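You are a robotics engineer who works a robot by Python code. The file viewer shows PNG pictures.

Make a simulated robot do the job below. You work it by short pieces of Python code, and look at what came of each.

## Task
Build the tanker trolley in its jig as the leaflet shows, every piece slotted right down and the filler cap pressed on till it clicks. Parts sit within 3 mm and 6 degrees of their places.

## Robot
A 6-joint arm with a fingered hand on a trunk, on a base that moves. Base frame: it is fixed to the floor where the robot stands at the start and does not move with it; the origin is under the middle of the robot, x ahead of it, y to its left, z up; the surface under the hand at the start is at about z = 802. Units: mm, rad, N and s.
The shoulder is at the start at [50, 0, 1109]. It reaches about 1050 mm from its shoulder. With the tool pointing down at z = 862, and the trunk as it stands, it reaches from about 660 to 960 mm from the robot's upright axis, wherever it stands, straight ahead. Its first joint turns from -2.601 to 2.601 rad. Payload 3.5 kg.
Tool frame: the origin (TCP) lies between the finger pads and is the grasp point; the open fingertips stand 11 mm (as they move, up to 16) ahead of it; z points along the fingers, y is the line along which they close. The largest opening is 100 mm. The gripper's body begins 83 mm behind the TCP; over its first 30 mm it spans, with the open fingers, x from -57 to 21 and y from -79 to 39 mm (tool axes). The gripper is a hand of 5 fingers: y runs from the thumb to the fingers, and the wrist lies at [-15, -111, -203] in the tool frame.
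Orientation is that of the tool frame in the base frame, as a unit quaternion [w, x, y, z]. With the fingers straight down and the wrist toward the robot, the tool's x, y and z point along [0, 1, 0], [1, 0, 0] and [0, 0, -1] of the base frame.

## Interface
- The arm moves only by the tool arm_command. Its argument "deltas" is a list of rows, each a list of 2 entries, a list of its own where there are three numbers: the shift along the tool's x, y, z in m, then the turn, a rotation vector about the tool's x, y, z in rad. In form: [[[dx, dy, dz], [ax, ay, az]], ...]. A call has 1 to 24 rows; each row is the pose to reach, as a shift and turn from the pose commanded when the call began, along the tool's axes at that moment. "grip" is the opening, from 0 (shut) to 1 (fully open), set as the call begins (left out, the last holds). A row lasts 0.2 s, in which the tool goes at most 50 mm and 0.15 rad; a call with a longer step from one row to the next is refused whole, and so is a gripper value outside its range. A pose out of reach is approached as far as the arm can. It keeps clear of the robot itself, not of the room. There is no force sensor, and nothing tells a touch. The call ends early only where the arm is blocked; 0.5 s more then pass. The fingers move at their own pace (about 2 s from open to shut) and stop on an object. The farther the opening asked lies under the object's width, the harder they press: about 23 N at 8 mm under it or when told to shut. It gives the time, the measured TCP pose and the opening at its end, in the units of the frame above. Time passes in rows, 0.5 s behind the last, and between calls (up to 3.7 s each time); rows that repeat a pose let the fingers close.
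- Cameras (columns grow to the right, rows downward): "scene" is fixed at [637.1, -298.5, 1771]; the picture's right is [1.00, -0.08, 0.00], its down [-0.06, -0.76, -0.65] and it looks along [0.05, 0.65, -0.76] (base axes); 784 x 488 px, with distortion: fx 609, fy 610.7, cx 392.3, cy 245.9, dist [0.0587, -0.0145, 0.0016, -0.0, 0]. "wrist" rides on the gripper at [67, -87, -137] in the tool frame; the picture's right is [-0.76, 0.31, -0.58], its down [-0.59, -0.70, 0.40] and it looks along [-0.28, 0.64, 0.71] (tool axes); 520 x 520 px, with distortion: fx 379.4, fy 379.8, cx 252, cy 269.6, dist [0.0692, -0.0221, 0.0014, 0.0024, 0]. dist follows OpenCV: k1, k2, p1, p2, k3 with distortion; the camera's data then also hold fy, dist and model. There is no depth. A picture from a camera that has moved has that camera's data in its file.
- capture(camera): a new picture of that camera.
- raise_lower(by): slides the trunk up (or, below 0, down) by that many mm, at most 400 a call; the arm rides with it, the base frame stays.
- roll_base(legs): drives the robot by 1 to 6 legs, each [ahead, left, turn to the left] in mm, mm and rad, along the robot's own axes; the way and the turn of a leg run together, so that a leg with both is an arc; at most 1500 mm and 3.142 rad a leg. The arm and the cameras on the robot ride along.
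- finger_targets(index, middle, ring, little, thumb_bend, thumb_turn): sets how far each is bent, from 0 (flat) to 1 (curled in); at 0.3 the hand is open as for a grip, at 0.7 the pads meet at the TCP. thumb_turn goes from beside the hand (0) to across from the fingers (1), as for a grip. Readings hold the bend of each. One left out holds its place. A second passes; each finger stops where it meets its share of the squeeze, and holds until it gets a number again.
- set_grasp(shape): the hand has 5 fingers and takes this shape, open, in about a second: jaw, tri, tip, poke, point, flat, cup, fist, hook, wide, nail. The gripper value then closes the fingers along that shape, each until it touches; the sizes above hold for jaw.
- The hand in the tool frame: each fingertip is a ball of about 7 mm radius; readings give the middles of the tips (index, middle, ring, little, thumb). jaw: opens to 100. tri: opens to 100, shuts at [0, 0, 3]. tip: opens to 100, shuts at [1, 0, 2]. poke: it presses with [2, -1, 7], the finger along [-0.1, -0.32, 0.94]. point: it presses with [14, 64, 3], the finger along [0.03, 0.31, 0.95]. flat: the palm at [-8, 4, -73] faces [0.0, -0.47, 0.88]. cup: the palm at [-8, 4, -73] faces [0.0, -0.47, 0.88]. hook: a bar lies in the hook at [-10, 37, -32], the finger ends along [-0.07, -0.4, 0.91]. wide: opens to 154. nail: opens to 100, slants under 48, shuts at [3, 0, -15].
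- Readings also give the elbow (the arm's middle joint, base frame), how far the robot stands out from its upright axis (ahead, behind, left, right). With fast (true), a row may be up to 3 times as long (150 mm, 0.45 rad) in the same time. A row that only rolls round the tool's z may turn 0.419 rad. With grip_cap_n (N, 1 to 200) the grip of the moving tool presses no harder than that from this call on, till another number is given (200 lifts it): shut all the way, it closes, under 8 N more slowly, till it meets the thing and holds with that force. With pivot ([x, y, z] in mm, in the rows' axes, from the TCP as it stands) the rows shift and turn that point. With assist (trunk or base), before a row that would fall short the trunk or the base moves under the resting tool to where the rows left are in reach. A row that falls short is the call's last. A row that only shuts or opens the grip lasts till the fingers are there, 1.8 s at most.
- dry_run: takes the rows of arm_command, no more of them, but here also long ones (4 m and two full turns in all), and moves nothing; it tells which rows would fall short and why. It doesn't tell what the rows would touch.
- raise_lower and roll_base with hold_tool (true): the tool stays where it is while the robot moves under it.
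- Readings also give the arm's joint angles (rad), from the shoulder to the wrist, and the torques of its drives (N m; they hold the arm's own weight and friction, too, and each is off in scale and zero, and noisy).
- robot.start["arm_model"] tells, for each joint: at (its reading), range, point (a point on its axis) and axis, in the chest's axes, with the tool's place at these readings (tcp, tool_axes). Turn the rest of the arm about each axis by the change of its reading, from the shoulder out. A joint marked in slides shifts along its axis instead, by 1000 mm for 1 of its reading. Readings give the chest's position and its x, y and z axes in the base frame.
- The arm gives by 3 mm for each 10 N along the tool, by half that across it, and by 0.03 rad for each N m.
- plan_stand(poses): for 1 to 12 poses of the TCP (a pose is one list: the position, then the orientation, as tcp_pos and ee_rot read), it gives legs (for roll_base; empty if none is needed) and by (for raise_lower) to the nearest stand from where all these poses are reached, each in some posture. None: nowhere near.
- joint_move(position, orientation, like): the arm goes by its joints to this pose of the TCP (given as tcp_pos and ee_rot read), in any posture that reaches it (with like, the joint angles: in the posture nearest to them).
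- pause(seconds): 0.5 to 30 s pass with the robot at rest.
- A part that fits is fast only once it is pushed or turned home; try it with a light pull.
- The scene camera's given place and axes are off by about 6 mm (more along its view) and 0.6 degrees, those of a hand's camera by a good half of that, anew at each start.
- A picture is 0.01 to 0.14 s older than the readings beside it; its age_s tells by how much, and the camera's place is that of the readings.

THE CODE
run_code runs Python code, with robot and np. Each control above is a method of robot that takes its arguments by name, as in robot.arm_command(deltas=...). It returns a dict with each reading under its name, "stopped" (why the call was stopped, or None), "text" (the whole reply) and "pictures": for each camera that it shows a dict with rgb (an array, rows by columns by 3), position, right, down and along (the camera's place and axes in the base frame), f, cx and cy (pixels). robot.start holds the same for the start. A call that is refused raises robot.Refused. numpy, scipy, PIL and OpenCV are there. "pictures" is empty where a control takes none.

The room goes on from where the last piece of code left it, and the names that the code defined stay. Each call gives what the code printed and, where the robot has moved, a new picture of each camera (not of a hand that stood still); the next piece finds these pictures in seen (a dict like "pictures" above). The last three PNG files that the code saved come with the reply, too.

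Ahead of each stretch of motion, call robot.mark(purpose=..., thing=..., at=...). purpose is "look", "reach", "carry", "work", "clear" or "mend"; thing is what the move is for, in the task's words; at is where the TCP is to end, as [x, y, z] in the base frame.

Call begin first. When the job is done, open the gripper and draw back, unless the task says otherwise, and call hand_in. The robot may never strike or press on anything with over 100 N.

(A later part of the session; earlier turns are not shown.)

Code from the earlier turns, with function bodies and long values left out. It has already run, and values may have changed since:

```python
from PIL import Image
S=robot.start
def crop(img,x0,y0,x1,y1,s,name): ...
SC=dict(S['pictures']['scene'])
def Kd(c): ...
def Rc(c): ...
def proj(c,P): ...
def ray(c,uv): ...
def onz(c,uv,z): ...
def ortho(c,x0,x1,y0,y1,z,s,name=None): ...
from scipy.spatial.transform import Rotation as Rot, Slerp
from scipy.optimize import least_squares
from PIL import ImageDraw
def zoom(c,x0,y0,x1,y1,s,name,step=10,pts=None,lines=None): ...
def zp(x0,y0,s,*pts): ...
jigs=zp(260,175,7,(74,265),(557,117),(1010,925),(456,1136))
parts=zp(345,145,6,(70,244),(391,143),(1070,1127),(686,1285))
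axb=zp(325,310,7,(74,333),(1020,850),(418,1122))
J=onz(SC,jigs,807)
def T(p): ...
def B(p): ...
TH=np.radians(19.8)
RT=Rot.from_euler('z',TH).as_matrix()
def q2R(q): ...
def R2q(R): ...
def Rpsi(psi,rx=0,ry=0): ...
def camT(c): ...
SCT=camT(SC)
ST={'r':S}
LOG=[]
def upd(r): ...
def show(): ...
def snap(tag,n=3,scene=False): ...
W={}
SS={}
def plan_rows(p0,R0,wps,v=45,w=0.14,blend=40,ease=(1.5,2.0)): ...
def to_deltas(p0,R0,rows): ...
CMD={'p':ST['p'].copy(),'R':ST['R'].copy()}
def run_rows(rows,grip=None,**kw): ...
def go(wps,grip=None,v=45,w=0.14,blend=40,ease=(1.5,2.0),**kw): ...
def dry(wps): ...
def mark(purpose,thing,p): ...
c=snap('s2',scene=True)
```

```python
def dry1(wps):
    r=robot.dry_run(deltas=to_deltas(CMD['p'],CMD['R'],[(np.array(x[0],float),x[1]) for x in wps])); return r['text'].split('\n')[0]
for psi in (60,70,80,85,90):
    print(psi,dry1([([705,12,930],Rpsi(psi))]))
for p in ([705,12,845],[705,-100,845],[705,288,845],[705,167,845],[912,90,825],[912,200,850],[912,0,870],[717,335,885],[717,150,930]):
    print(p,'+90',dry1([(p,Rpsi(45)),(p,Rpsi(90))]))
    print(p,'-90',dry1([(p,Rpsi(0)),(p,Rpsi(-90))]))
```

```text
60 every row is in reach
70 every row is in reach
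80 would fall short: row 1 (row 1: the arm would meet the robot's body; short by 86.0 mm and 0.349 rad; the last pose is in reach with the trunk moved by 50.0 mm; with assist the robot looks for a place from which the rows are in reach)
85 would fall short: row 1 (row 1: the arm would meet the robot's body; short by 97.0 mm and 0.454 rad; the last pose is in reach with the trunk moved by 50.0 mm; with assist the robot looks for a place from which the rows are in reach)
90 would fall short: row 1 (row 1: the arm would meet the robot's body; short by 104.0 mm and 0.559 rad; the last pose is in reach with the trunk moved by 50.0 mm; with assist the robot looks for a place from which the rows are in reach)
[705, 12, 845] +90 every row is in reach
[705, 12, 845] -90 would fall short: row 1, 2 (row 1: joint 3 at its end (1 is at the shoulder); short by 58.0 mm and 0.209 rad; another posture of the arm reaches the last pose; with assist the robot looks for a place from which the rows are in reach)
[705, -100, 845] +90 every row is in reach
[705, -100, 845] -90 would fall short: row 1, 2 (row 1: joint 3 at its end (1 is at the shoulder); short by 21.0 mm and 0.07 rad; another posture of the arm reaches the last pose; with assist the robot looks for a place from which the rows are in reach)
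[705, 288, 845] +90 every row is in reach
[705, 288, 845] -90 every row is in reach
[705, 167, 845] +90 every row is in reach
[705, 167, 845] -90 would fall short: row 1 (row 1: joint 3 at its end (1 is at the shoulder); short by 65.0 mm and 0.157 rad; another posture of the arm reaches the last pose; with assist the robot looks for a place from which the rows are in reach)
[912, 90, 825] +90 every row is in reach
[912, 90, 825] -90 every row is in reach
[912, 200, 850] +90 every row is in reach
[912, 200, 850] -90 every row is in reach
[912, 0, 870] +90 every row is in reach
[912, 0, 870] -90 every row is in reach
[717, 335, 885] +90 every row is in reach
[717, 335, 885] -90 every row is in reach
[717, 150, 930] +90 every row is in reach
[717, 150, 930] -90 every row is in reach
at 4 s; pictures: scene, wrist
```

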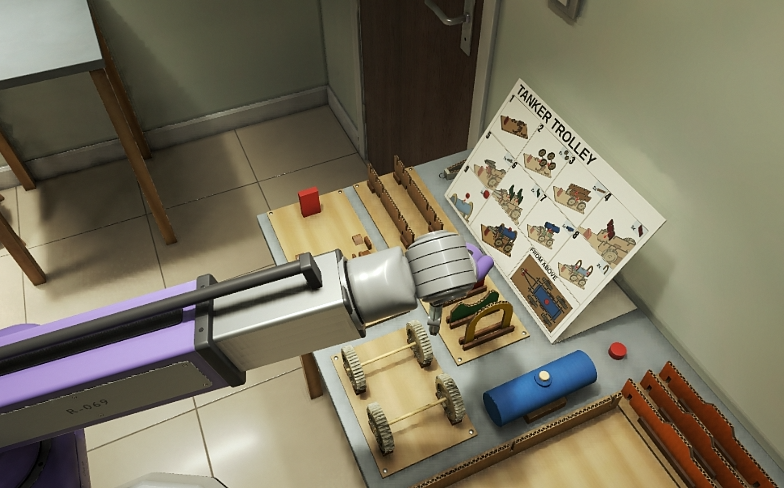

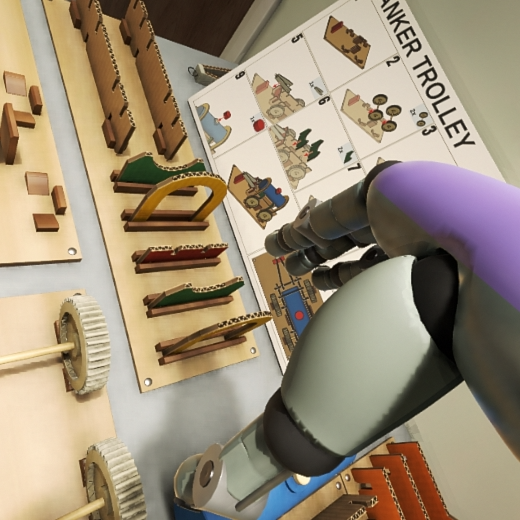

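```python
for uv in ([705,12],[705,-100],[705,167],[705,288],[717,335],[912,90],[912,0],[912,200]):
    s=''
    for z in (860,880,900,920,940,960,980,1000,1040):
        t=dry1([(uv+[845],Rpsi(45)),(uv+[845],Rpsi(90)),(uv+[z],Rpsi(90))])
        s+=' %d:%s'%(z,'ok' if t.startswith('every') else ('BODY' if 'body' in t else t[25:60]))
    print(uv,s)
print(dry1([([705,12,845],Rpsi(45)),([705,12,845],Rpsi(90)),([705,12,980],Rpsi(90))]))
print(dry1([([705,12,930],Rpsi(45)),([705,12,930],Rpsi(90))]))
print(ST['r']['trunk travel left (down, up)'],ST['r']['stands out'],ST['r']['elbow'])
```

```text
[705, 12]  860:ok 880:ok 900:ok 920:ok 940:BODY 960:BODY 980:BODY 1000:BODY 1040:BODY
[705, -100]  860:ok 880:ok 900:ok 920:ok 940:BODY 960:BODY 980:BODY 1000:BODY 1040:BODY
[705, 167]  860:ok 880:ok 900:ok 920:ok 940:BODY 960:BODY 980:BODY 1000:BODY 1040:BODY
[705, 288]  860:ok 880:ok 900:ok 920:ok 940:ok 960:ok 980:ok 1000:BODY 1040:BODY
[717, 335]  860:ok 880:ok 900:ok 920:ok 940:ok 960:ok 980:ok 1000:ok 1040:ok
[912, 90]  860:ok 880:ok 900:ok 920:ok 940:BODY 960:BODY 980:BODY 1000:BODY 1040:BODY
[912, 0]  860:ok 880:ok 900:ok 920:ok 940:BODY 960:BODY 980:BODY 1000:BODY 1040:BODY
[912, 200]  860:ok 880:ok 900:ok 920:ok 940:ok 960:BODY 980:BODY 1000:BODY 1040:BODY
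would fall short: row 3 (row 3: the arm would meet the robot's body; short by 59.0 mm and 0.0 rad; the last pose is in reach with the trunk moved by 100.0 mm; with assist the robot looks for a place from which the rows are in reach)
would fall short: row 2 (row 2: the arm would meet the robot's body; short by 0.0 mm and 0.262 rad; the last pose is in reach with the trunk moved by 50.0 mm; with assist the robot looks for a place from which the rows are in reach)
[-604.0, 106.0] [770.0, 345.0, 316.0, 310.0] [617.2, 100.2, 1222.2]
at 4 s; pictures: scene, wrist
```

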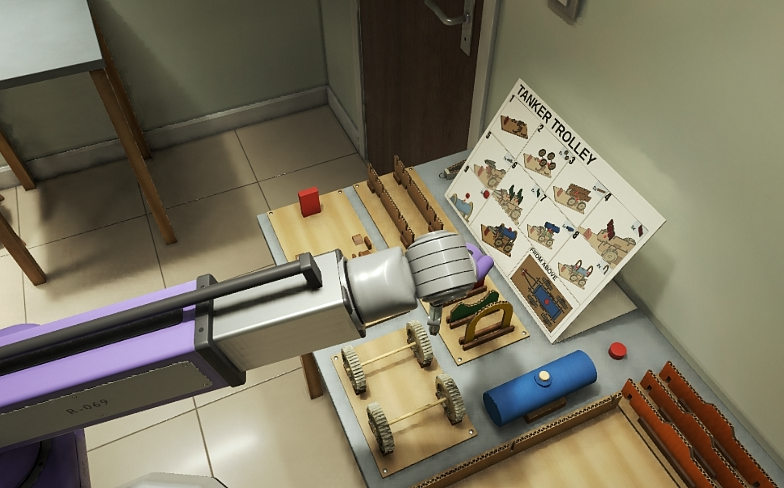

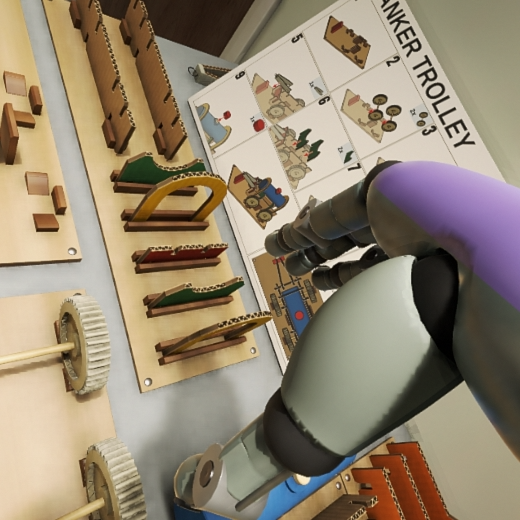

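```python
def tri(obs):
    A=np.zeros((3,3)); b=np.zeros(3)
    for c,uv in obs:
        d=ray(c,[uv])[0]; M=np.eye(3)-np.outer(d,d); A+=M; b+=M@c['position']
    P=np.linalg.solve(A,b)
    return P,[np.round(proj(c,P)[0]-uv,1).tolist() for c,uv in obs]
s2=W['s2']
print(tri([(SCT,[415.6,343.3]),(s2,[161/2.2,762/2.2])]))
print('jig screw',tri([(SCT,jigs[2]),(s2,[158/2.2,552/2.2])]))
print('rack screws',tri([(SCT,parts[3]),(s2,[325/2.2,839/2.2])]),tri([(SCT,parts[2]),(s2,[556/2.2,770/2.2])]))
print(onz(s2,[[158/2.2,552/2.2]],807),onz(SCT,[jigs[2]],807))
mark('reach','first axle',[705,12,915])
r=upd(robot.raise_lower(by=60,hold_tool=True)); show()
r=upd(robot.set_grasp(shape='tri'))
CMD['p'],CMD['R']=ST['p'].copy(),ST['R'].copy()
print(dry1([([720,0,950],Rpsi(90)),([705,12,915],Rpsi(90))]))
r=go([([705,12,915],Rpsi(90))],grip=0.42); show()
c=snap('a1pre',scene=True)
zoom(c,0,0,520,520,2.2,'a.png',step=50)
```

```text
(array([763. ,   4.6, 850.3]), [[-3.1, 1.4], [8.3, -1.6]])
jig screw (array([792.8, 112.2, 801.2]), [[-2.5, 1.5], [6.2, -1.2]])
rack screws (array([834.4, -34. , 804.6]), [[-2.3, 2.0], [5.4, -2.8]]) (array([973.3, -32.8, 801. ]), [[-0.8, 1.9], [2.1, -2.5]])
[[784.9 108.5 807. ]] [[796.9 109.7 807. ]]
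tcp [ 778.5  -51.1 1039.4] psi 44.91 zaxis [0.0006, -0.0028, -1.0] grip 99.7 jaw stopped None t 5.9
  q [0.25, 1.702, 0.0, 0.115, 0.555, -1.368, -1.056] tq [0.93, 11.29, 0.96, 2.11, 0.49, 0.2, -0.16] base [79.2, 38.5, 0.341] chest [81.6, 37.3, 1166.0]
  tips [[6.4, 55.1, 0.4], [-10.9, 56.1, 3.9], [-28.6, 56.6, -0.6], [-43.0, 53.0, -20.3], [-0.2, -57.8, 3.5]] bend [0.3, 0.3, 0.3, 0.3, 0.3, 0.98]
every row is in reach
err p [0.9 1.4 0.8] rot(deg, table axes) [0.25, 0.07, -0.1]
tcp [705.9  13.4 915.8] psi 89.90 zaxis [-0.0013, 0.0043, -1.0] grip 40.9 tri stopped None t 9.1
  q [0.18, 1.491, 0.0, 0.113, 0.637, -1.616, -1.761] tq [0.93, 10.71, 1.16, -1.57, 0.55, -0.27, -0.24] base [79.2, 38.5, 0.343] chest [81.5, 37.4, 1166.0]
  tips [[8.9, 27.9, 4.2], [-8.2, 28.6, 4.4], [-24.4, -16.9, -41.0], [-33.6, -15.9, -49.3], [-0.5, -29.0, 2.8]] bend [0.53, 0.53, 0.94, 0.96, 0.55, 1.0]
at 9 s; pictures: scene, wrist, a.png
```

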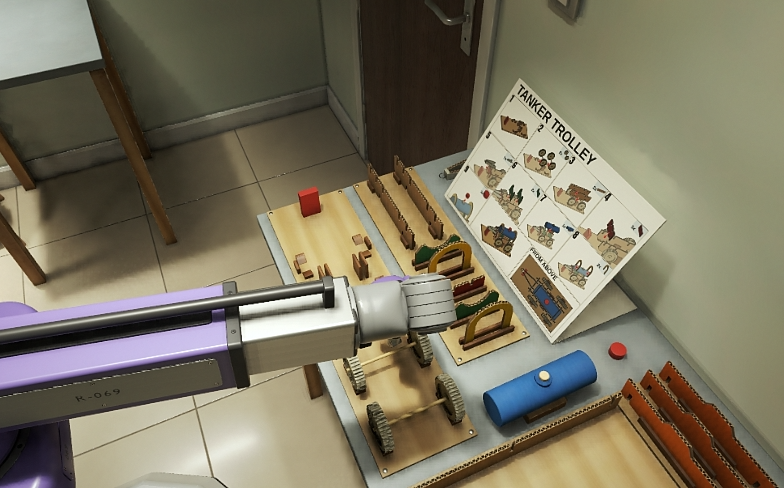

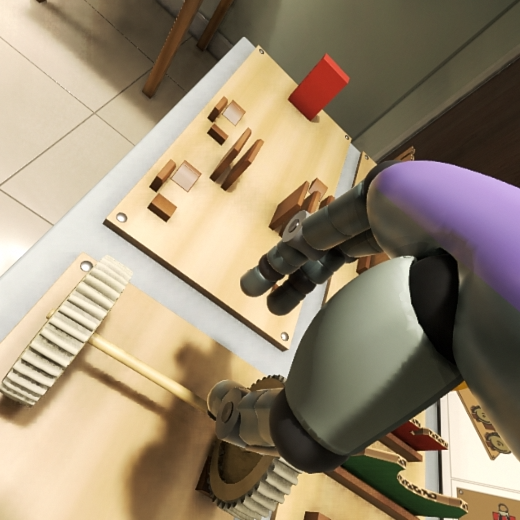

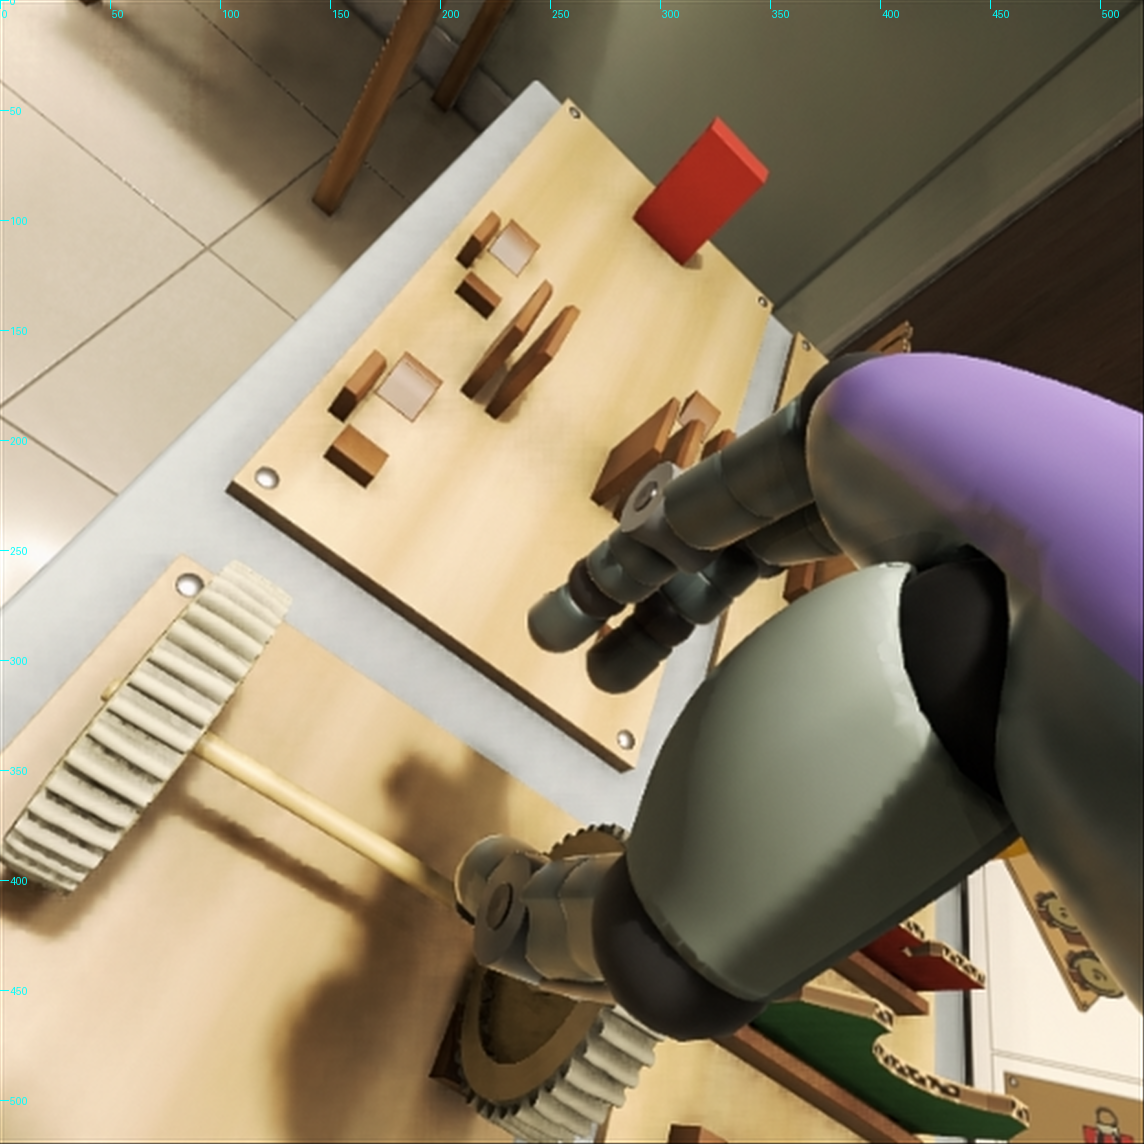

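```python
def screw(c,uv,rad):
    img=c['rgb'].astype(float); uv=np.array(uv,float)
    ch=(img[...,0]-img[...,2])/(img.sum(2)/3+10)
    Y,X=np.mgrid[:img.shape[0],:img.shape[1]]
    for it in range(4):
        d=np.hypot(X-uv[0],Y-uv[1])
        ring=(d>rad)&(d<rad+1.5); 
        bg=np.median(ch[ring]); lum=img.sum(2)/3; bl=np.median(lum[ring])
        w=np.clip(np.maximum((bg-ch)/bg,(bl-lum)/bl*1.5)-0.25,0,0.5)*(d<=rad)
        uv=np.array([(w*X).sum(),(w*Y).sum()])/w.sum()
    return uv
OBS=[]  # (view tag, landmark, uv, sigma)
def montage(items,name,half=12,s=8):
    tiles=[]
    for c,uv,lab in items:
        x0,y0=int(round(uv[0]))-half,int(round(uv[1]))-half
        t=zoom(c,x0,y0,x0+2*half,y0+2*half,s,None,step=0,pts=[uv]); ImageDraw.Draw(t).text((2,2),lab,fill=(255,0,0)); tiles.append(np.array(t))
    while len(tiles)%6: tiles.append(np.zeros_like(tiles[0]))
    Image.fromarray(np.vstack([np.hstack(tiles[i:i+6]) for i in range(0,len(tiles),6)])).save(name)
W['scene']=SCT
def addscrews(tag,lst,items):
    for n,uv,rad in lst:
        u=screw(W[tag],uv,rad) if rad else np.array(uv,float); OBS.append((tag,n,u,0.3)); items.append((W[tag],u,tag+' '+n))
it=[]
addscrews('scene',[('J%d'%i,jigs[i],3) for i in range(4)]+[('P%d'%i,parts[i],2.6) for i in range(4)]+[('A0',axb[0],3),('A2',axb[1],3.3),('A3',axb[2],3.3)],it)
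addscrews('s2',[('J2',[158/2.2,552/2.2],6),('P3',[325/2.2,839/2.2],6),('P2',[556/2.2,770/2.2],4.5)],it)
addscrews('a1pre',[('J0',[574/2.2,112/2.2],3.5),('J1',[763/2.2,301/2.2],3),('J2',[626/2.2,739/2.2],6),('J3',[267/2.2,478/2.2],7.5),('P0',[806/2.2,346/2.2],3),('A0',[189/2.2,585/2.2],7.5)],it)
addscrews('s1',[('P2',[27.5,265],4),('A2',[17,476],6)],it)
montage(it,'a.png')
zoom(W['a1pre'],190,250,320,460,5,'b.png')
```

```text
at 9 s; pictures: a.png, b.png
```

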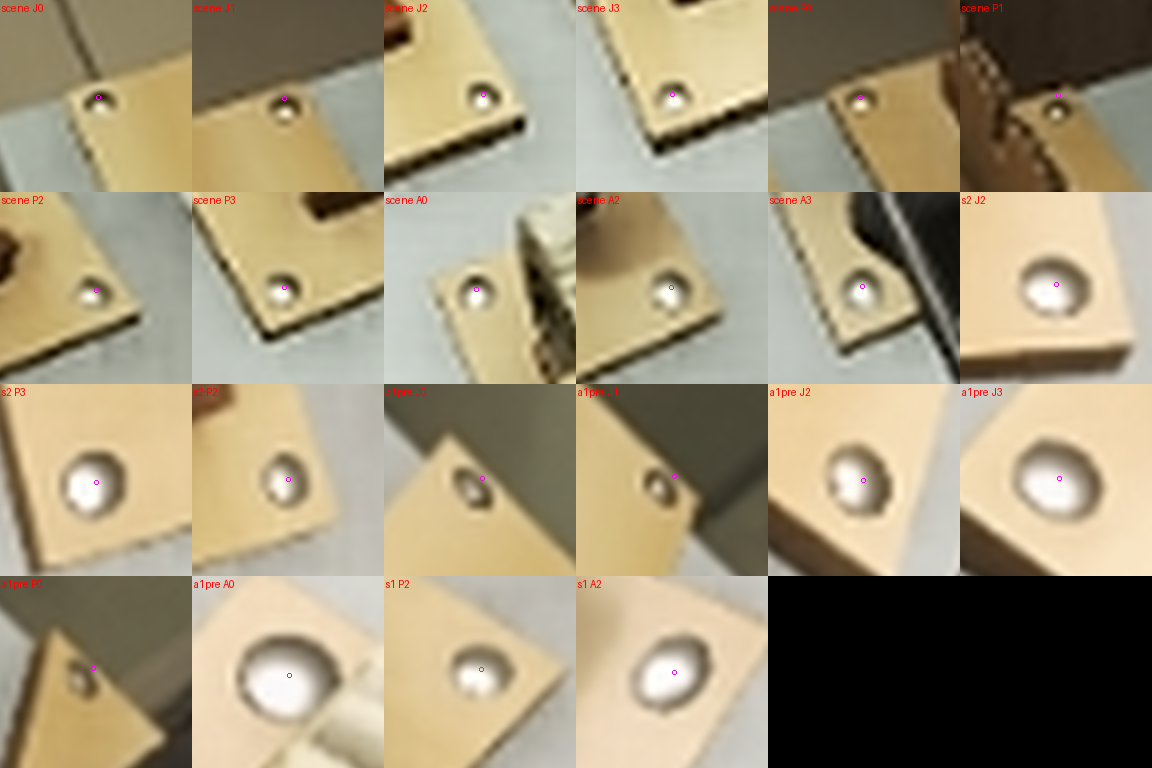

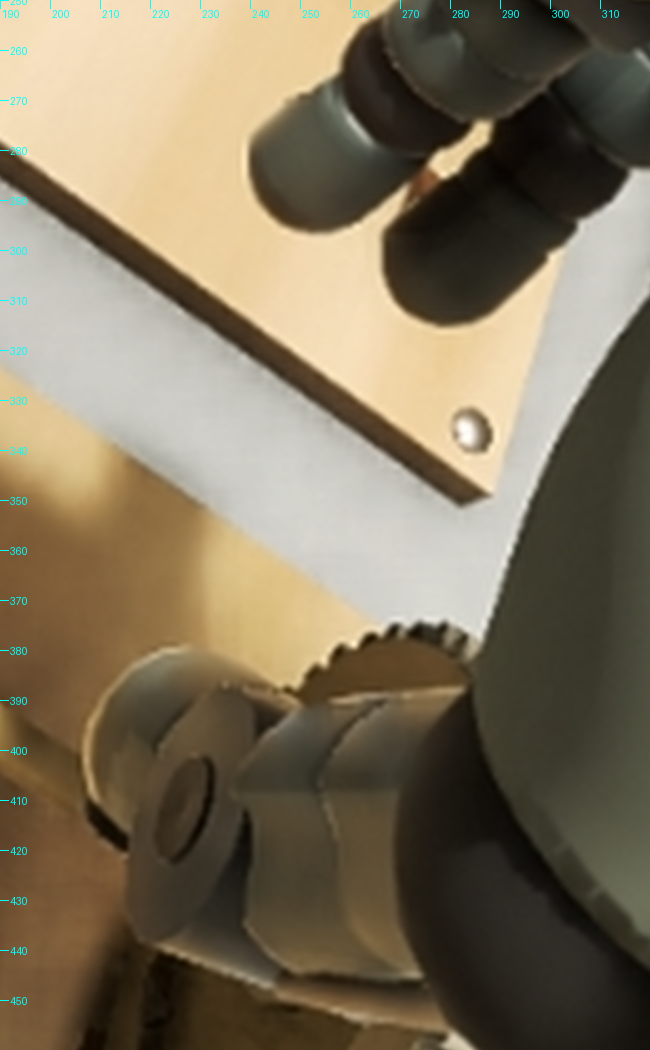

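```python
corr=[(.1,.75),(0,1.25),(0,.3),(.1,.3),(0,.4),(-.25,1.9),(-.5,.4),(-.1,.4),(0,.4),(-.1,.25),(-.1,.1),(-.25,.4),(-.5,.25),(-.25,0),(-1.25,1.1),(-1.9,1.25),(-.5,0),(-.25,.1),(-1.4,1.25),(-.1,.4),(0,.1),(-.4,0)]
OBS=[(t,n,u+np.array(d),s) for (t,n,u,s),d in zip(OBS,corr)]
# nominal mount
ms=[]
for k in ('start','s1','s2','a1pre'):
    c=W[k]; ms.append((c['R'].T@(c['position']-c['p']),Rc(c)@c['R'])); print(k,np.round(ms[-1][0],2).tolist(),np.round(ms[-1][1],4).tolist())
M0p=np.mean([m[0] for m in ms],0); M0R=Rot.from_matrix([m[1] for m in ms]).mean().as_matrix()
def mkcam(c,pos,Rm):
    d=dict(c); d['position']=pos; d['right'],d['down'],d['along']=Rm; return d
def toolcam(he=np.zeros(6)):
    return mkcam(W['a1pre'],M0p+he[:3],M0R@Rot.from_rotvec(he[3:]).as_matrix().T)
tips=np.array(W['a1pre']['r']['fingertips'])
print(proj(toolcam(),tips[[0,1,4]]))
TIPOBS=[(tips[0],[253.5,282.6],1.2),(tips[1],[280,301.7],1.2),(tips[4],[227.5,400.5],2.5)]
```

```text
start [66.75, -88.79, -138.37] [[-0.756, 0.3083, -0.5775], [-0.5907, -0.7014, 0.3989], [-0.282, 0.6427, 0.7123]]
s1 [66.17, -86.78, -137.13] [[-0.7576, 0.3082, -0.5753], [-0.5888, -0.7033, 0.3984], [-0.2818, 0.6405, 0.7144]]
s2 [69.15, -85.36, -136.84] [[-0.759, 0.3073, -0.574], [-0.5874, -0.7034, 0.4002], [-0.2808, 0.641, 0.7144]]
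a1pre [68.14, -86.61, -136.08] [[-0.7571, 0.3079, -0.5761], [-0.5892, -0.7027, 0.3987], [-0.282, 0.6413, 0.7135]]
[[248.9 290.1]
 [274.2 308.2]
 [224.7 405.3]]
at 9 s; pictures: none, as the robot has not moved
```

```python
M0p=np.array([67.2,-86.9,-137.1])
def tool_prior(c):
    Rcam=Rc(c).T@M0R; pc=c['position']-Rcam@M0p
    R=Rot.from_matrix([Rcam,c['R']]).mean().as_matrix()
    pc=c['position']-R@M0p
    return (pc+c['p'])/2,R
LM={}; CAL={'he':np.zeros(6),'sc':np.zeros(6)}; VP={}
def viewcam(tag,he,sc,dp):
    c=W[tag]
    if tag=='scene': return mkcam(c,c['position']+sc[:3],Rc(c)@Rot.from_rotvec(sc[3:]).as_matrix().T)
    if 'prior' not in c: c['prior']=tool_prior(c)
    p,R=c['prior']; p=p+dp[:3]; R=Rot.from_rotvec(dp[3:]).as_matrix()@R
    d=mkcam(c,p+R@(M0p+he[:3]),M0R@Rot.from_rotvec(he[3:]).as_matrix().T@R.T); d['tp']=p; d['tR']=R
    return d
def C(tag): return viewcam(tag,CAL['he'],CAL['sc'],VP.get(tag,np.zeros(6)))
EXTRA=[]   # extra residual functions of (L, cams)
def BA(verbose=True):
    tags=sorted({o[0] for o in OBS}-{'scene'}); names=sorted({o[1] for o in OBS})
    for n in names:
        if n not in LM:
            ob=[(C(o[0]),o[2]) for o in OBS if o[1]==n]
            LM[n]=tri(ob)[0] if len(ob)>1 and n[0] not in 'JPA' else onz(ob[0][0],[ob[0][1]],807)[0]
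    x0=np.r_[CAL['he'],CAL['sc'],np.concatenate([VP.get(t,np.zeros(6)) for t in tags]),np.concatenate([LM[n] for n in names])]
    by={t:[o for o in OBS if o[0]==t] for t in tags+['scene']}
    def un(x):
        return x[:6],x[6:12],{t:x[12+6*i:18+6*i] for i,t in enumerate(tags)},{n:x[12+6*len(tags)+3*i:15+6*len(tags)+3*i] for i,n in enumerate(names)}
    def res(x,rep=False):
        he,sc,vp,L=un(x); out=[]; cams={}
        for t,os_ in by.items():
            c=viewcam(t,he,sc,vp.get(t)); cams[t]=c
            e=proj(c,[L[o[1]] for o in os_])-np.array([o[2] for o in os_])
            if rep: print(t,{o[1]:np.round(a,1).tolist() for o,a in zip(os_,e) if np.abs(a).max()>rep})
            out.append((e/np.array([o[3] for o in os_])[:,None]).ravel())
        tc=toolcam(he)
        for P,uv,s in TIPOBS: out.append((proj(tc,P)[0]-uv)/s)
        out+= [he[:3]/2.5,he[3:]/0.005,sc[:3]/6,sc[3:]/0.01]
        for t in tags: out+=[vp[t][:3]/0.7,vp[t][3:]/0.0015]
        for g in 'JPA':
            z=np.array([L[n][2] for n in names if n[0]==g and len(n)==2]); out+=[(z-z.mean())/0.1,[(z.mean()-806)/5]]
        for f in EXTRA: out.append(np.atleast_1d(f(L,cams)))
        return np.concatenate(out)
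    s=least_squares(res,x0,x_scale='jac',loss='soft_l1',f_scale=2.0)
    he,sc,vp,L=un(s.x); CAL['he'],CAL['sc']=he,sc; VP.update(vp); LM.update(L)
    if verbose:
        res(s.x,0.6); cov=np.linalg.inv(s.jac.T@s.jac); sd=np.sqrt(np.diag(cov))
        print('cost',round(s.cost,1),'he',he[:3],np.round(np.degrees(he[3:]),2).tolist(),'sd',sd[:3],np.round(np.degrees(sd[3:6]),2).tolist())
        print('sc',sc[:3],np.round(np.degrees(sc[3:]),2).tolist())
        print({n:np.round(L[n],1).tolist() for n in names})
        print('views',{t:np.round(vp[t][:3],1).tolist() for t in tags})
        print('tips',[np.round(proj(toolcam(he),P)[0]-uv,1).tolist() for P,uv,s_ in TIPOBS])
BA()
print(tri([(C('scene'),[415.6,343.3]),(C('s2'),[161/2.2,762/2.2])]))
zoom(W['a1pre'],0,240,240,450,5,'a.png')
zoom(W['s2'],0,280,160,520,5,'b.png')
```

```text
a1pre {}
s1 {}
s2 {}
scene {}
cost 6.6 he [-1.9  0.8  5.7] [0.32, 0.16, 0.03] sd [0.9 0.9 1. ] [0.14, 0.15, 0.21]
sc [-5.  -3.1 -3.6] [-0.01, 0.37, 0.04]
{'A0': [625.8, 55.3, 806.6], 'A2': [779.4, -163.8, 806.6], 'A3': [625.5, -163.1, 806.6], 'J0': [622.9, 445.9, 809.8], 'J1': [782.7, 445.4, 809.8], 'J2': [783.0, 101.2, 809.8], 'J3': [622.7, 101.4, 809.8], 'P0': [826.0, 450.1, 807.2], 'P1': [959.8, 450.0, 807.1], 'P2': [959.6, -38.8, 807.1], 'P3': [825.5, -39.1, 807.1]}
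views {'a1pre': [-0.5, 0.1, -0.3], 's1': [0.0, 0.0, -0.1], 's2': [0.5, -0.1, 0.3]}
tips [[-0.0, 0.5], [-0.6, 0.2], [1.8, 0.1]]
(array([757.6,   1.4, 845.9]), [[-0.0, -0.0], [0.1, -0.0]])
at 9 s; pictures: a.png, b.png
```

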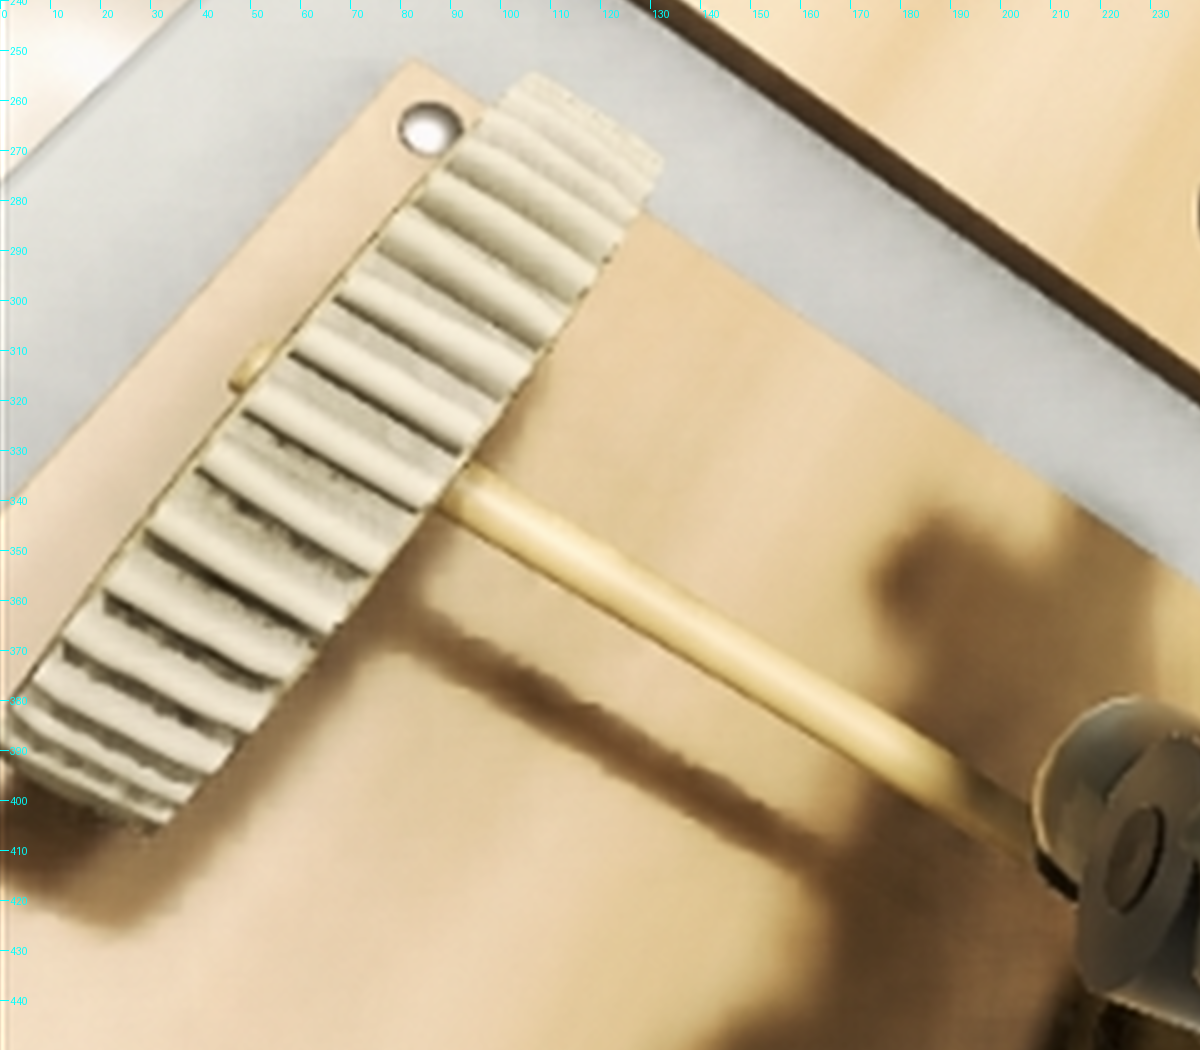

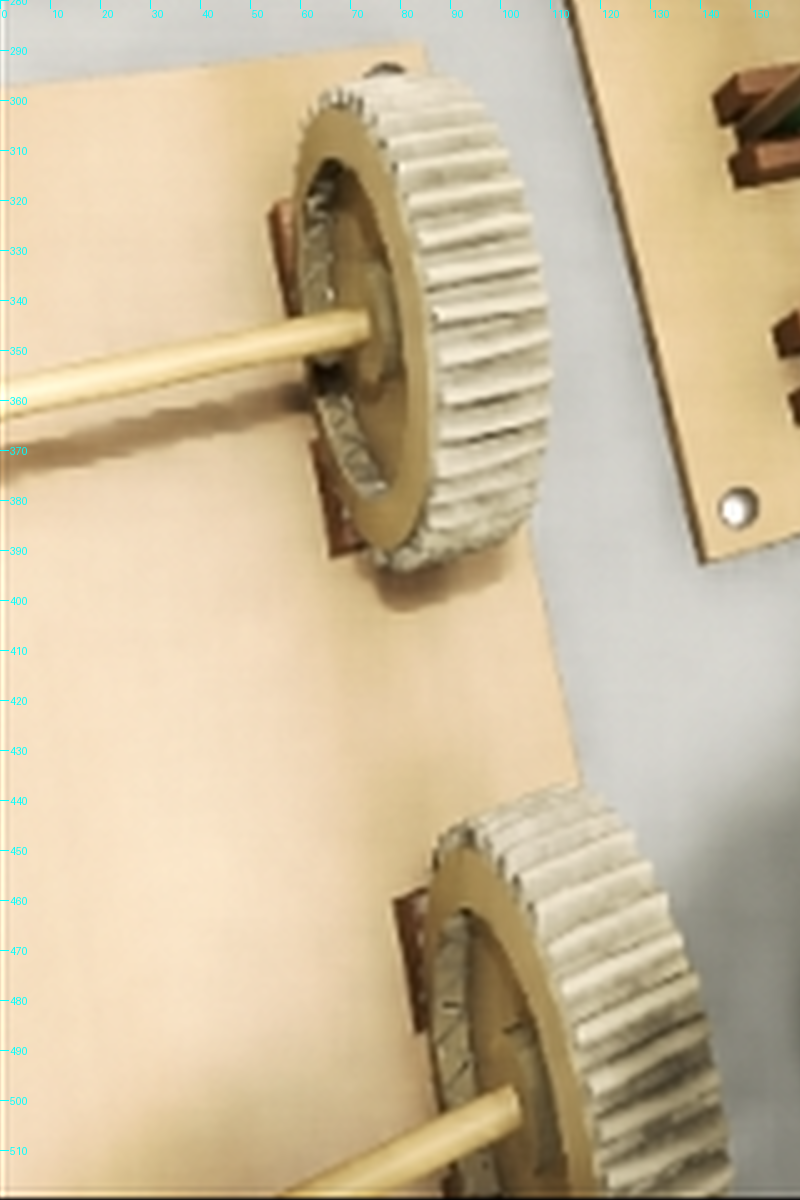

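```python
def onplane(c,uv,axis,val):
    D=ray(c,uv); t=(val-c['position'][axis])/D[:,axis]; return c['position']+D*t[:,None]
a=C('a1pre'); sc_=C('scene'); s2=C('s2')
for z in (844,846,848):
    print(z,onz(a,zp(0,240,5,(480,502),(900,750)),z).tolist()and onz(a,zp(0,240,5,(480,502),(900,750)),z), onz(s2,zp(0,280,5,(0,399),(365,325),(330,1187),(515,1105)),z), onz(sc_,zp(325,310,7,(158,412),(250,381),(634,233),(345,830),(440,792),(847,620)),z),sep='\n')
print('wheel top edges',onz(a,zp(0,240,5,(243,410),(420,512)),884),onz(s2,zp(0,280,5,(435,345),(550,335)),884))
print('chocks scene',onz(sc_,zp(260,175,7,(284,580),(333,688),(425,892),(480,1012),(680,448),(740,545),(840,743),(905,855)),815))
zoom(a,135,90,335,240,6,'a.png')
zoom(s2,0,55,90,245,6,'b.png')
```

```text
844
[[655.1   3.3 844. ]
 [708.    3.9 844. ]]
[[ 710.1    3.2  844. ]
 [ 758.     2.9  844. ]
 [ 733.9 -111.   844. ]
 [ 758.  -112.1  844. ]]
[[ 631.4    5.3  844. ]
 [ 654.9    3.8  844. ]
 [ 758.2    2.5  844. ]
 [ 631.5 -110.3  844. ]
 [ 654.6 -111.   844. ]
 [ 758.4 -111.8  844. ]]
846
[[655.    2.5 846. ]
 [707.3   3.1 846. ]]
[[ 709.8    2.8  846. ]
 [ 757.5    2.5  846. ]
 [ 733.5 -110.8  846. ]
 [ 757.5 -111.8  846. ]]
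[[ 631.1    4.2  846. ]
 [ 654.5    2.7  846. ]
 [ 757.6    1.4  846. ]
 [ 631.2 -111.1  846. ]
 [ 654.3 -111.8  846. ]
 [ 757.8 -112.7  846. ]]
848
[[654.8   1.8 848. ]
 [706.6   2.4 848. ]]
[[ 709.6    2.4  848. ]
 [ 757.     2.1  848. ]
 [ 733.1 -110.5  848. ]
 [ 757.  -111.5  848. ]]
[[ 630.8    3.1  848. ]
 [ 654.2    1.6  848. ]
 [ 757.     0.3  848. ]
 [ 630.9 -112.   848. ]
 [ 653.9 -112.7  848. ]
 [ 757.3 -113.5  848. ]]
wheel top edges [[633.2 -15.  884. ]
 [648.7 -14.9 884. ]] [[755.8 -10.2 884. ]
 [771.6 -12.5 884. ]]
chocks scene [[641.  294.6 815. ]
 [641.  251.2 815. ]
 [640.8 174.1 815. ]
 [640.9 131.4 815. ]
 [764.3 294.  815. ]
 [766.1 252.  815. ]
 [763.9 173.7 815. ]
 [764.8 131.1 815. ]]
at 9 s; pictures: a.png, b.png
```

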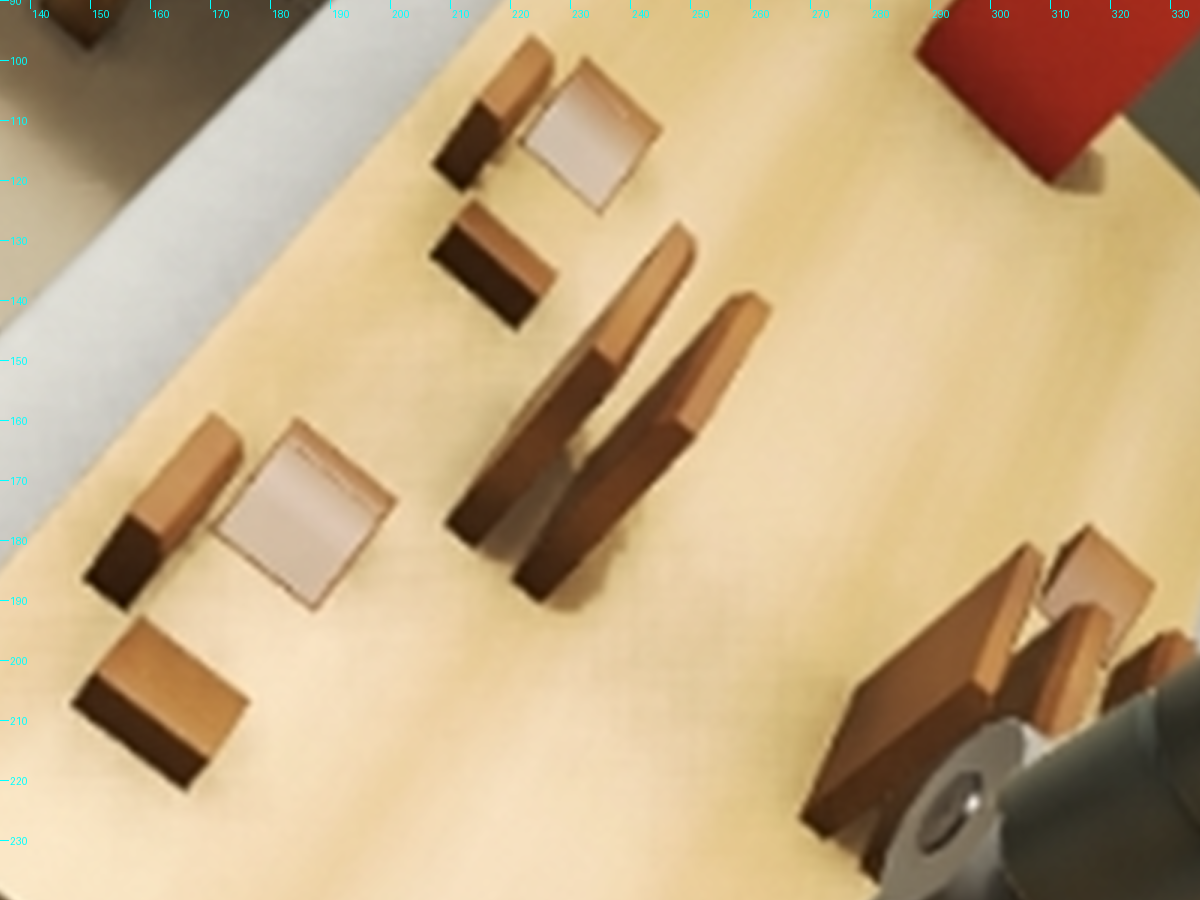

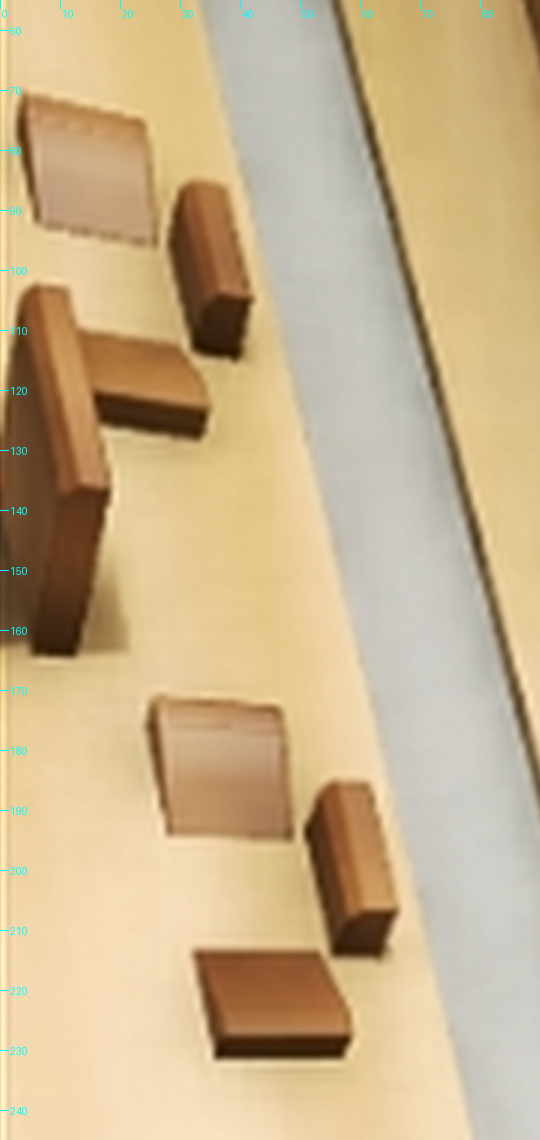

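```python
ZJ=809.5
f=lambda *p: zp(135,90,6,*p)
print('near chock B outer foot',onz(a,f((70,705),(186,792)),ZJ),'inner edge',onz(a,f((142,616),(250,703)),ZJ))
print('near chock A inner edge',onz(a,f((211,528),(314,611)),ZJ))
print('far chock outer foot',onz(a,f((429,256),(517,331)),ZJ),'inner',onz(a,f((473,199),(559,274)),ZJ),'A inner',onz(a,f((520,145),(600,214)),ZJ))
print('stops',onz(a,f((82,579),(126,611),(432,165),(463,192)),ZJ))
print('guides near',onz(a,f((444,524),(476,549),(511,579),(541,603)),ZJ))
print('guides far',onz(a,f((798,818),(824,839),(860,868)),ZJ))
print('post',onz(a,f((915,53),(1051,185)),ZJ))
g=lambda *p: zp(0,55,6,*p)
print('s2 chocks',onz(s2,g((168,834),(293,838),(195,950),(319,952),(40,225),(157,245)),ZJ))
print('s2 stops',onz(s2,g((334,956),(383,957),(195,354),(240,359)),ZJ),'guide',onz(s2,g((33,655),(76,657)),ZJ))
vg=onz(a,f((444,524)),ZJ)[0,1]
print('guide tops',onplane(a,f((597,345),(620,364),(679,417),(698,433),(975,680)),1,vg))
print('stop top',onplane(a,f((131,514),(155,531),(163,552)),1,onz(a,f((82,579)),ZJ)[0,1]))
print('post top',onplane(a,[[714/2.2,122/2.2],[767/2.2,181/2.2]],1,onz(a,f((915,53)),ZJ)[0,1]))
```

```text
near chock B outer foot [[632.2 123.  809.5]
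 [650.  123.1 809.5]] inner edge [[632.2 142.8 809.5]
 [650.  142.4 809.5]]
near chock A inner edge [[632.1 163.9 809.5]
 [649.8 163.8 809.5]]
far chock outer foot [[632.2 243.  809.5]
 [650.1 243.4 809.5]] inner [[632.  262.4 809.5]
 [650.2 262.8 809.5]] A inner [[632.6 283.1 809.5]
 [650.  283.9 809.5]]
stops [[623.5 141.5 809.5]
 [630.3 141.8 809.5]
 [623.8 261.9 809.5]
 [630.1 262.  809.5]]
guides near [[657.8 195.6 809.5]
 [663.8 195.9 809.5]
 [670.6 195.7 809.5]
 [676.5 195.9 809.5]]
guides far [[729.6 195.5 809.5]
 [735.1 195.5 809.5]
 [742.9 195.7 809.5]]
post [[683.5 405.3 809.5]
 [723.6 405.8 809.5]]
s2 chocks [[756.1 163.5 809.5]
 [774.  163.8 809.5]
 [756.5 142.4 809.5]
 [774.  142.3 809.5]
 [756.8 283.4 809.5]
 [774.2 284.1 809.5]]
s2 stops [[776.1 141.6 809.5]
 [783.4 141.6 809.5]
 [776.2 261.3 809.5]
 [783.2 261.9 809.5]] guide [[742.8 195.4 809.5]
 [748.6 195.7 809.5]]
guide tops [[657.9 195.6 852.3]
 [661.9 195.6 852.5]
 [672.7 195.6 852.4]
 [676.1 195.6 852.5]
 [730.1 195.6 851.9]]
stop top [[624.  141.5 824.9]
 [627.5 141.5 825.2]
 [629.8 141.5 823.1]]
post top [[682.9 405.3 875.5]
 [723.8 405.3 874.7]]
at 9 s; pictures: none, as the robot has not moved
```

```python
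def sync(tag):
    c=C(tag); CMD['p'],CMD['R']=c['tp'].copy(),c['tR'].copy()
def close(g=0,cap=None,n=1):
    kw={} if cap is None else dict(grip_cap_n=cap)
    return run_rows([(CMD['p'].copy(),CMD['R'].copy())]*n,grip=g,**kw)
sync('a1pre'); print(CMD['p'])
mark('reach','first axle',[696,2.4,848])
r=go([([697,2.4,875],Rpsi(90)),([696,2.4,848],Rpsi(90))],v=30,blend=20)
r=close(0,15); show()
c=snap('a1grip',scene=True)
zoom(c,0,100,420,520,2.6,'a.png',step=20)
```

```text
[705.   13.6 915. ]
err p [ 0.3 -0.5 -0. ] rot(deg, table axes) [0.27, 0.19, -0.1]
err p [ 0.3 -0.8 -0. ] rot(deg, table axes) [0.27, 0.19, 0.01]
tcp [696.3   1.6 848. ] psi 90.01 zaxis [-0.0033, 0.0046, -1.0] grip 2.6 tri stopped None t 12.8
  q [0.201, 1.379, 0.0, 0.117, 0.634, -1.539, -1.845] tq [1.21, 10.4, 1.03, -3.62, 0.49, -0.26, -0.23] base [79.2, 38.5, 0.341] chest [81.4, 37.3, 1166.0]
  tips [[7.9, 8.4, 2.3], [-11.5, 5.8, 4.3], [-22.8, -19.9, -47.4], [-30.9, -18.2, -56.3], [-0.6, -7.4, 3.1]] bend [0.7, 0.7, 0.98, 1.0, 0.7, 1.0]
at 13 s; pictures: scene, wrist, a.png
```

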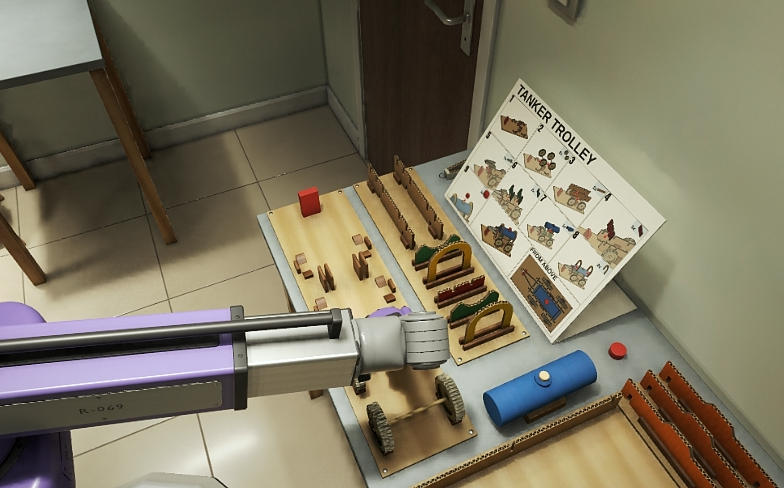

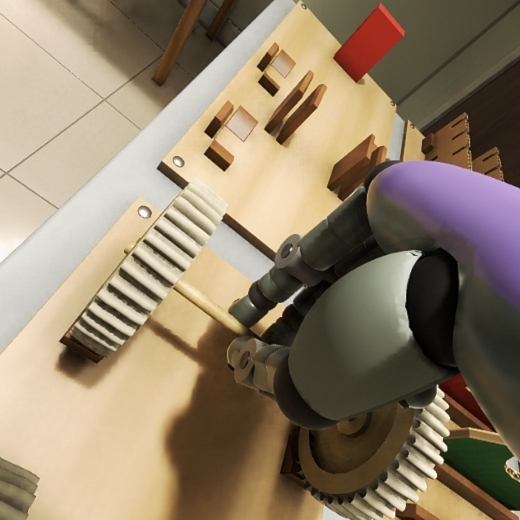

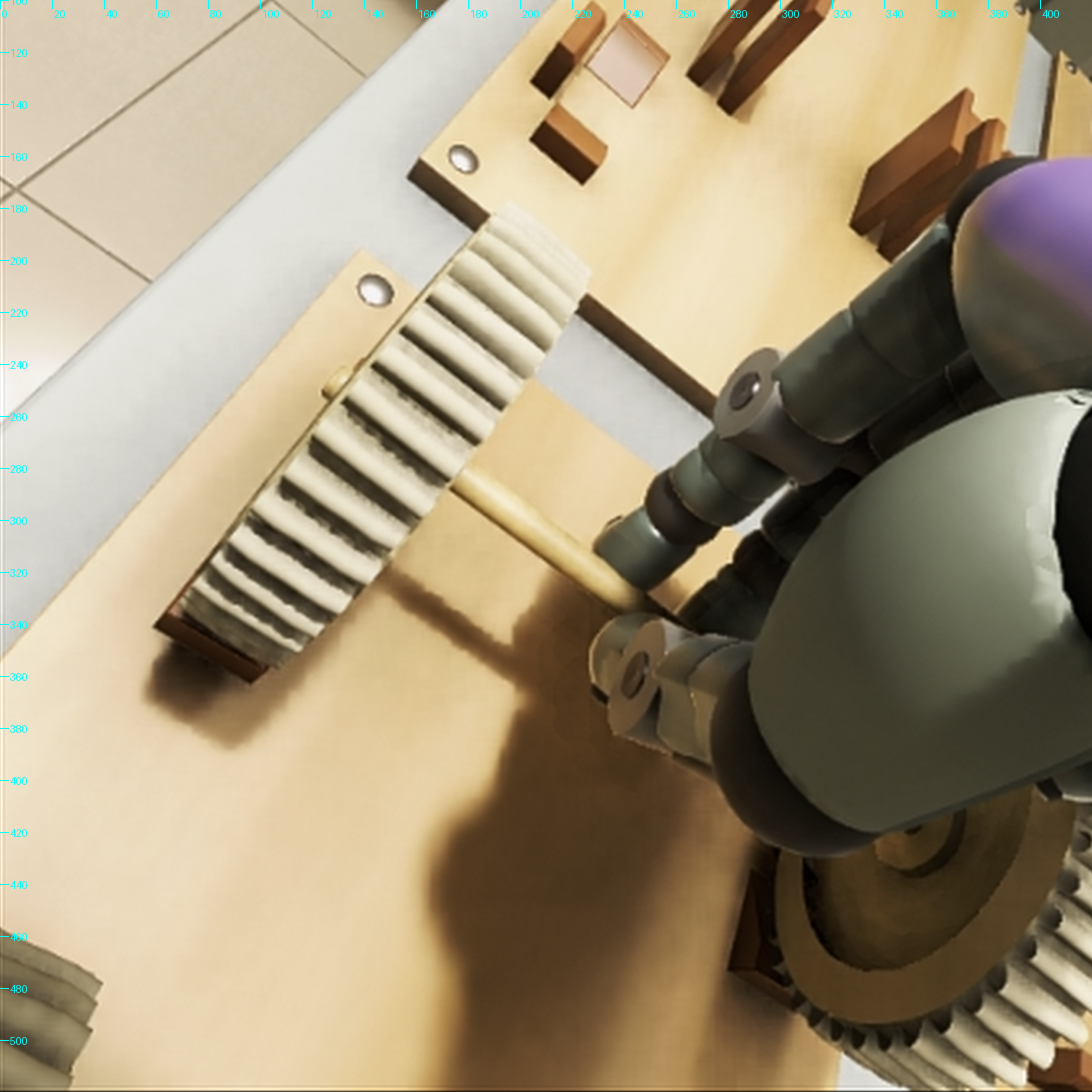

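```python
mark('carry','first axle',[696.6,273.1,885])
r=go([([696,2.4,905],Rpsi(90),25),([696.6,273.1,905],Rpsi(90)),([696.6,273.1,885],Rpsi(90),20)],blend=35); show()
c=snap('a1over',scene=True)
zoom(c,0,100,420,520,2.6,'a.png',step=20)
```

```text
err p [-1.   0.2 -0.7] rot(deg, table axes) [-0.09, 0.13, 0.24]
tcp [695.6 273.3 884.3] psi 90.24 zaxis [-0.0023, -0.0016, -1.0] grip 0.1 tri stopped None t 15.9
  q [-0.262, 1.442, 0.0, 0.119, 0.648, -1.314, -1.445] tq [1.08, 10.72, 1.14, -2.85, 0.59, -0.04, -0.25] base [79.2, 38.5, 0.343] chest [81.0, 37.2, 1165.7]
  tips [[7.5, 7.2, 1.0], [-5.7, 6.0, 5.6], [-23.0, -19.2, -55.1], [-31.8, -17.5, -63.2], [-0.1, -9.2, 3.0]] bend [0.7, 0.69, 1.0, 1.0, 0.7, 1.0]
at 16 s; pictures: scene, wrist, a.png
```

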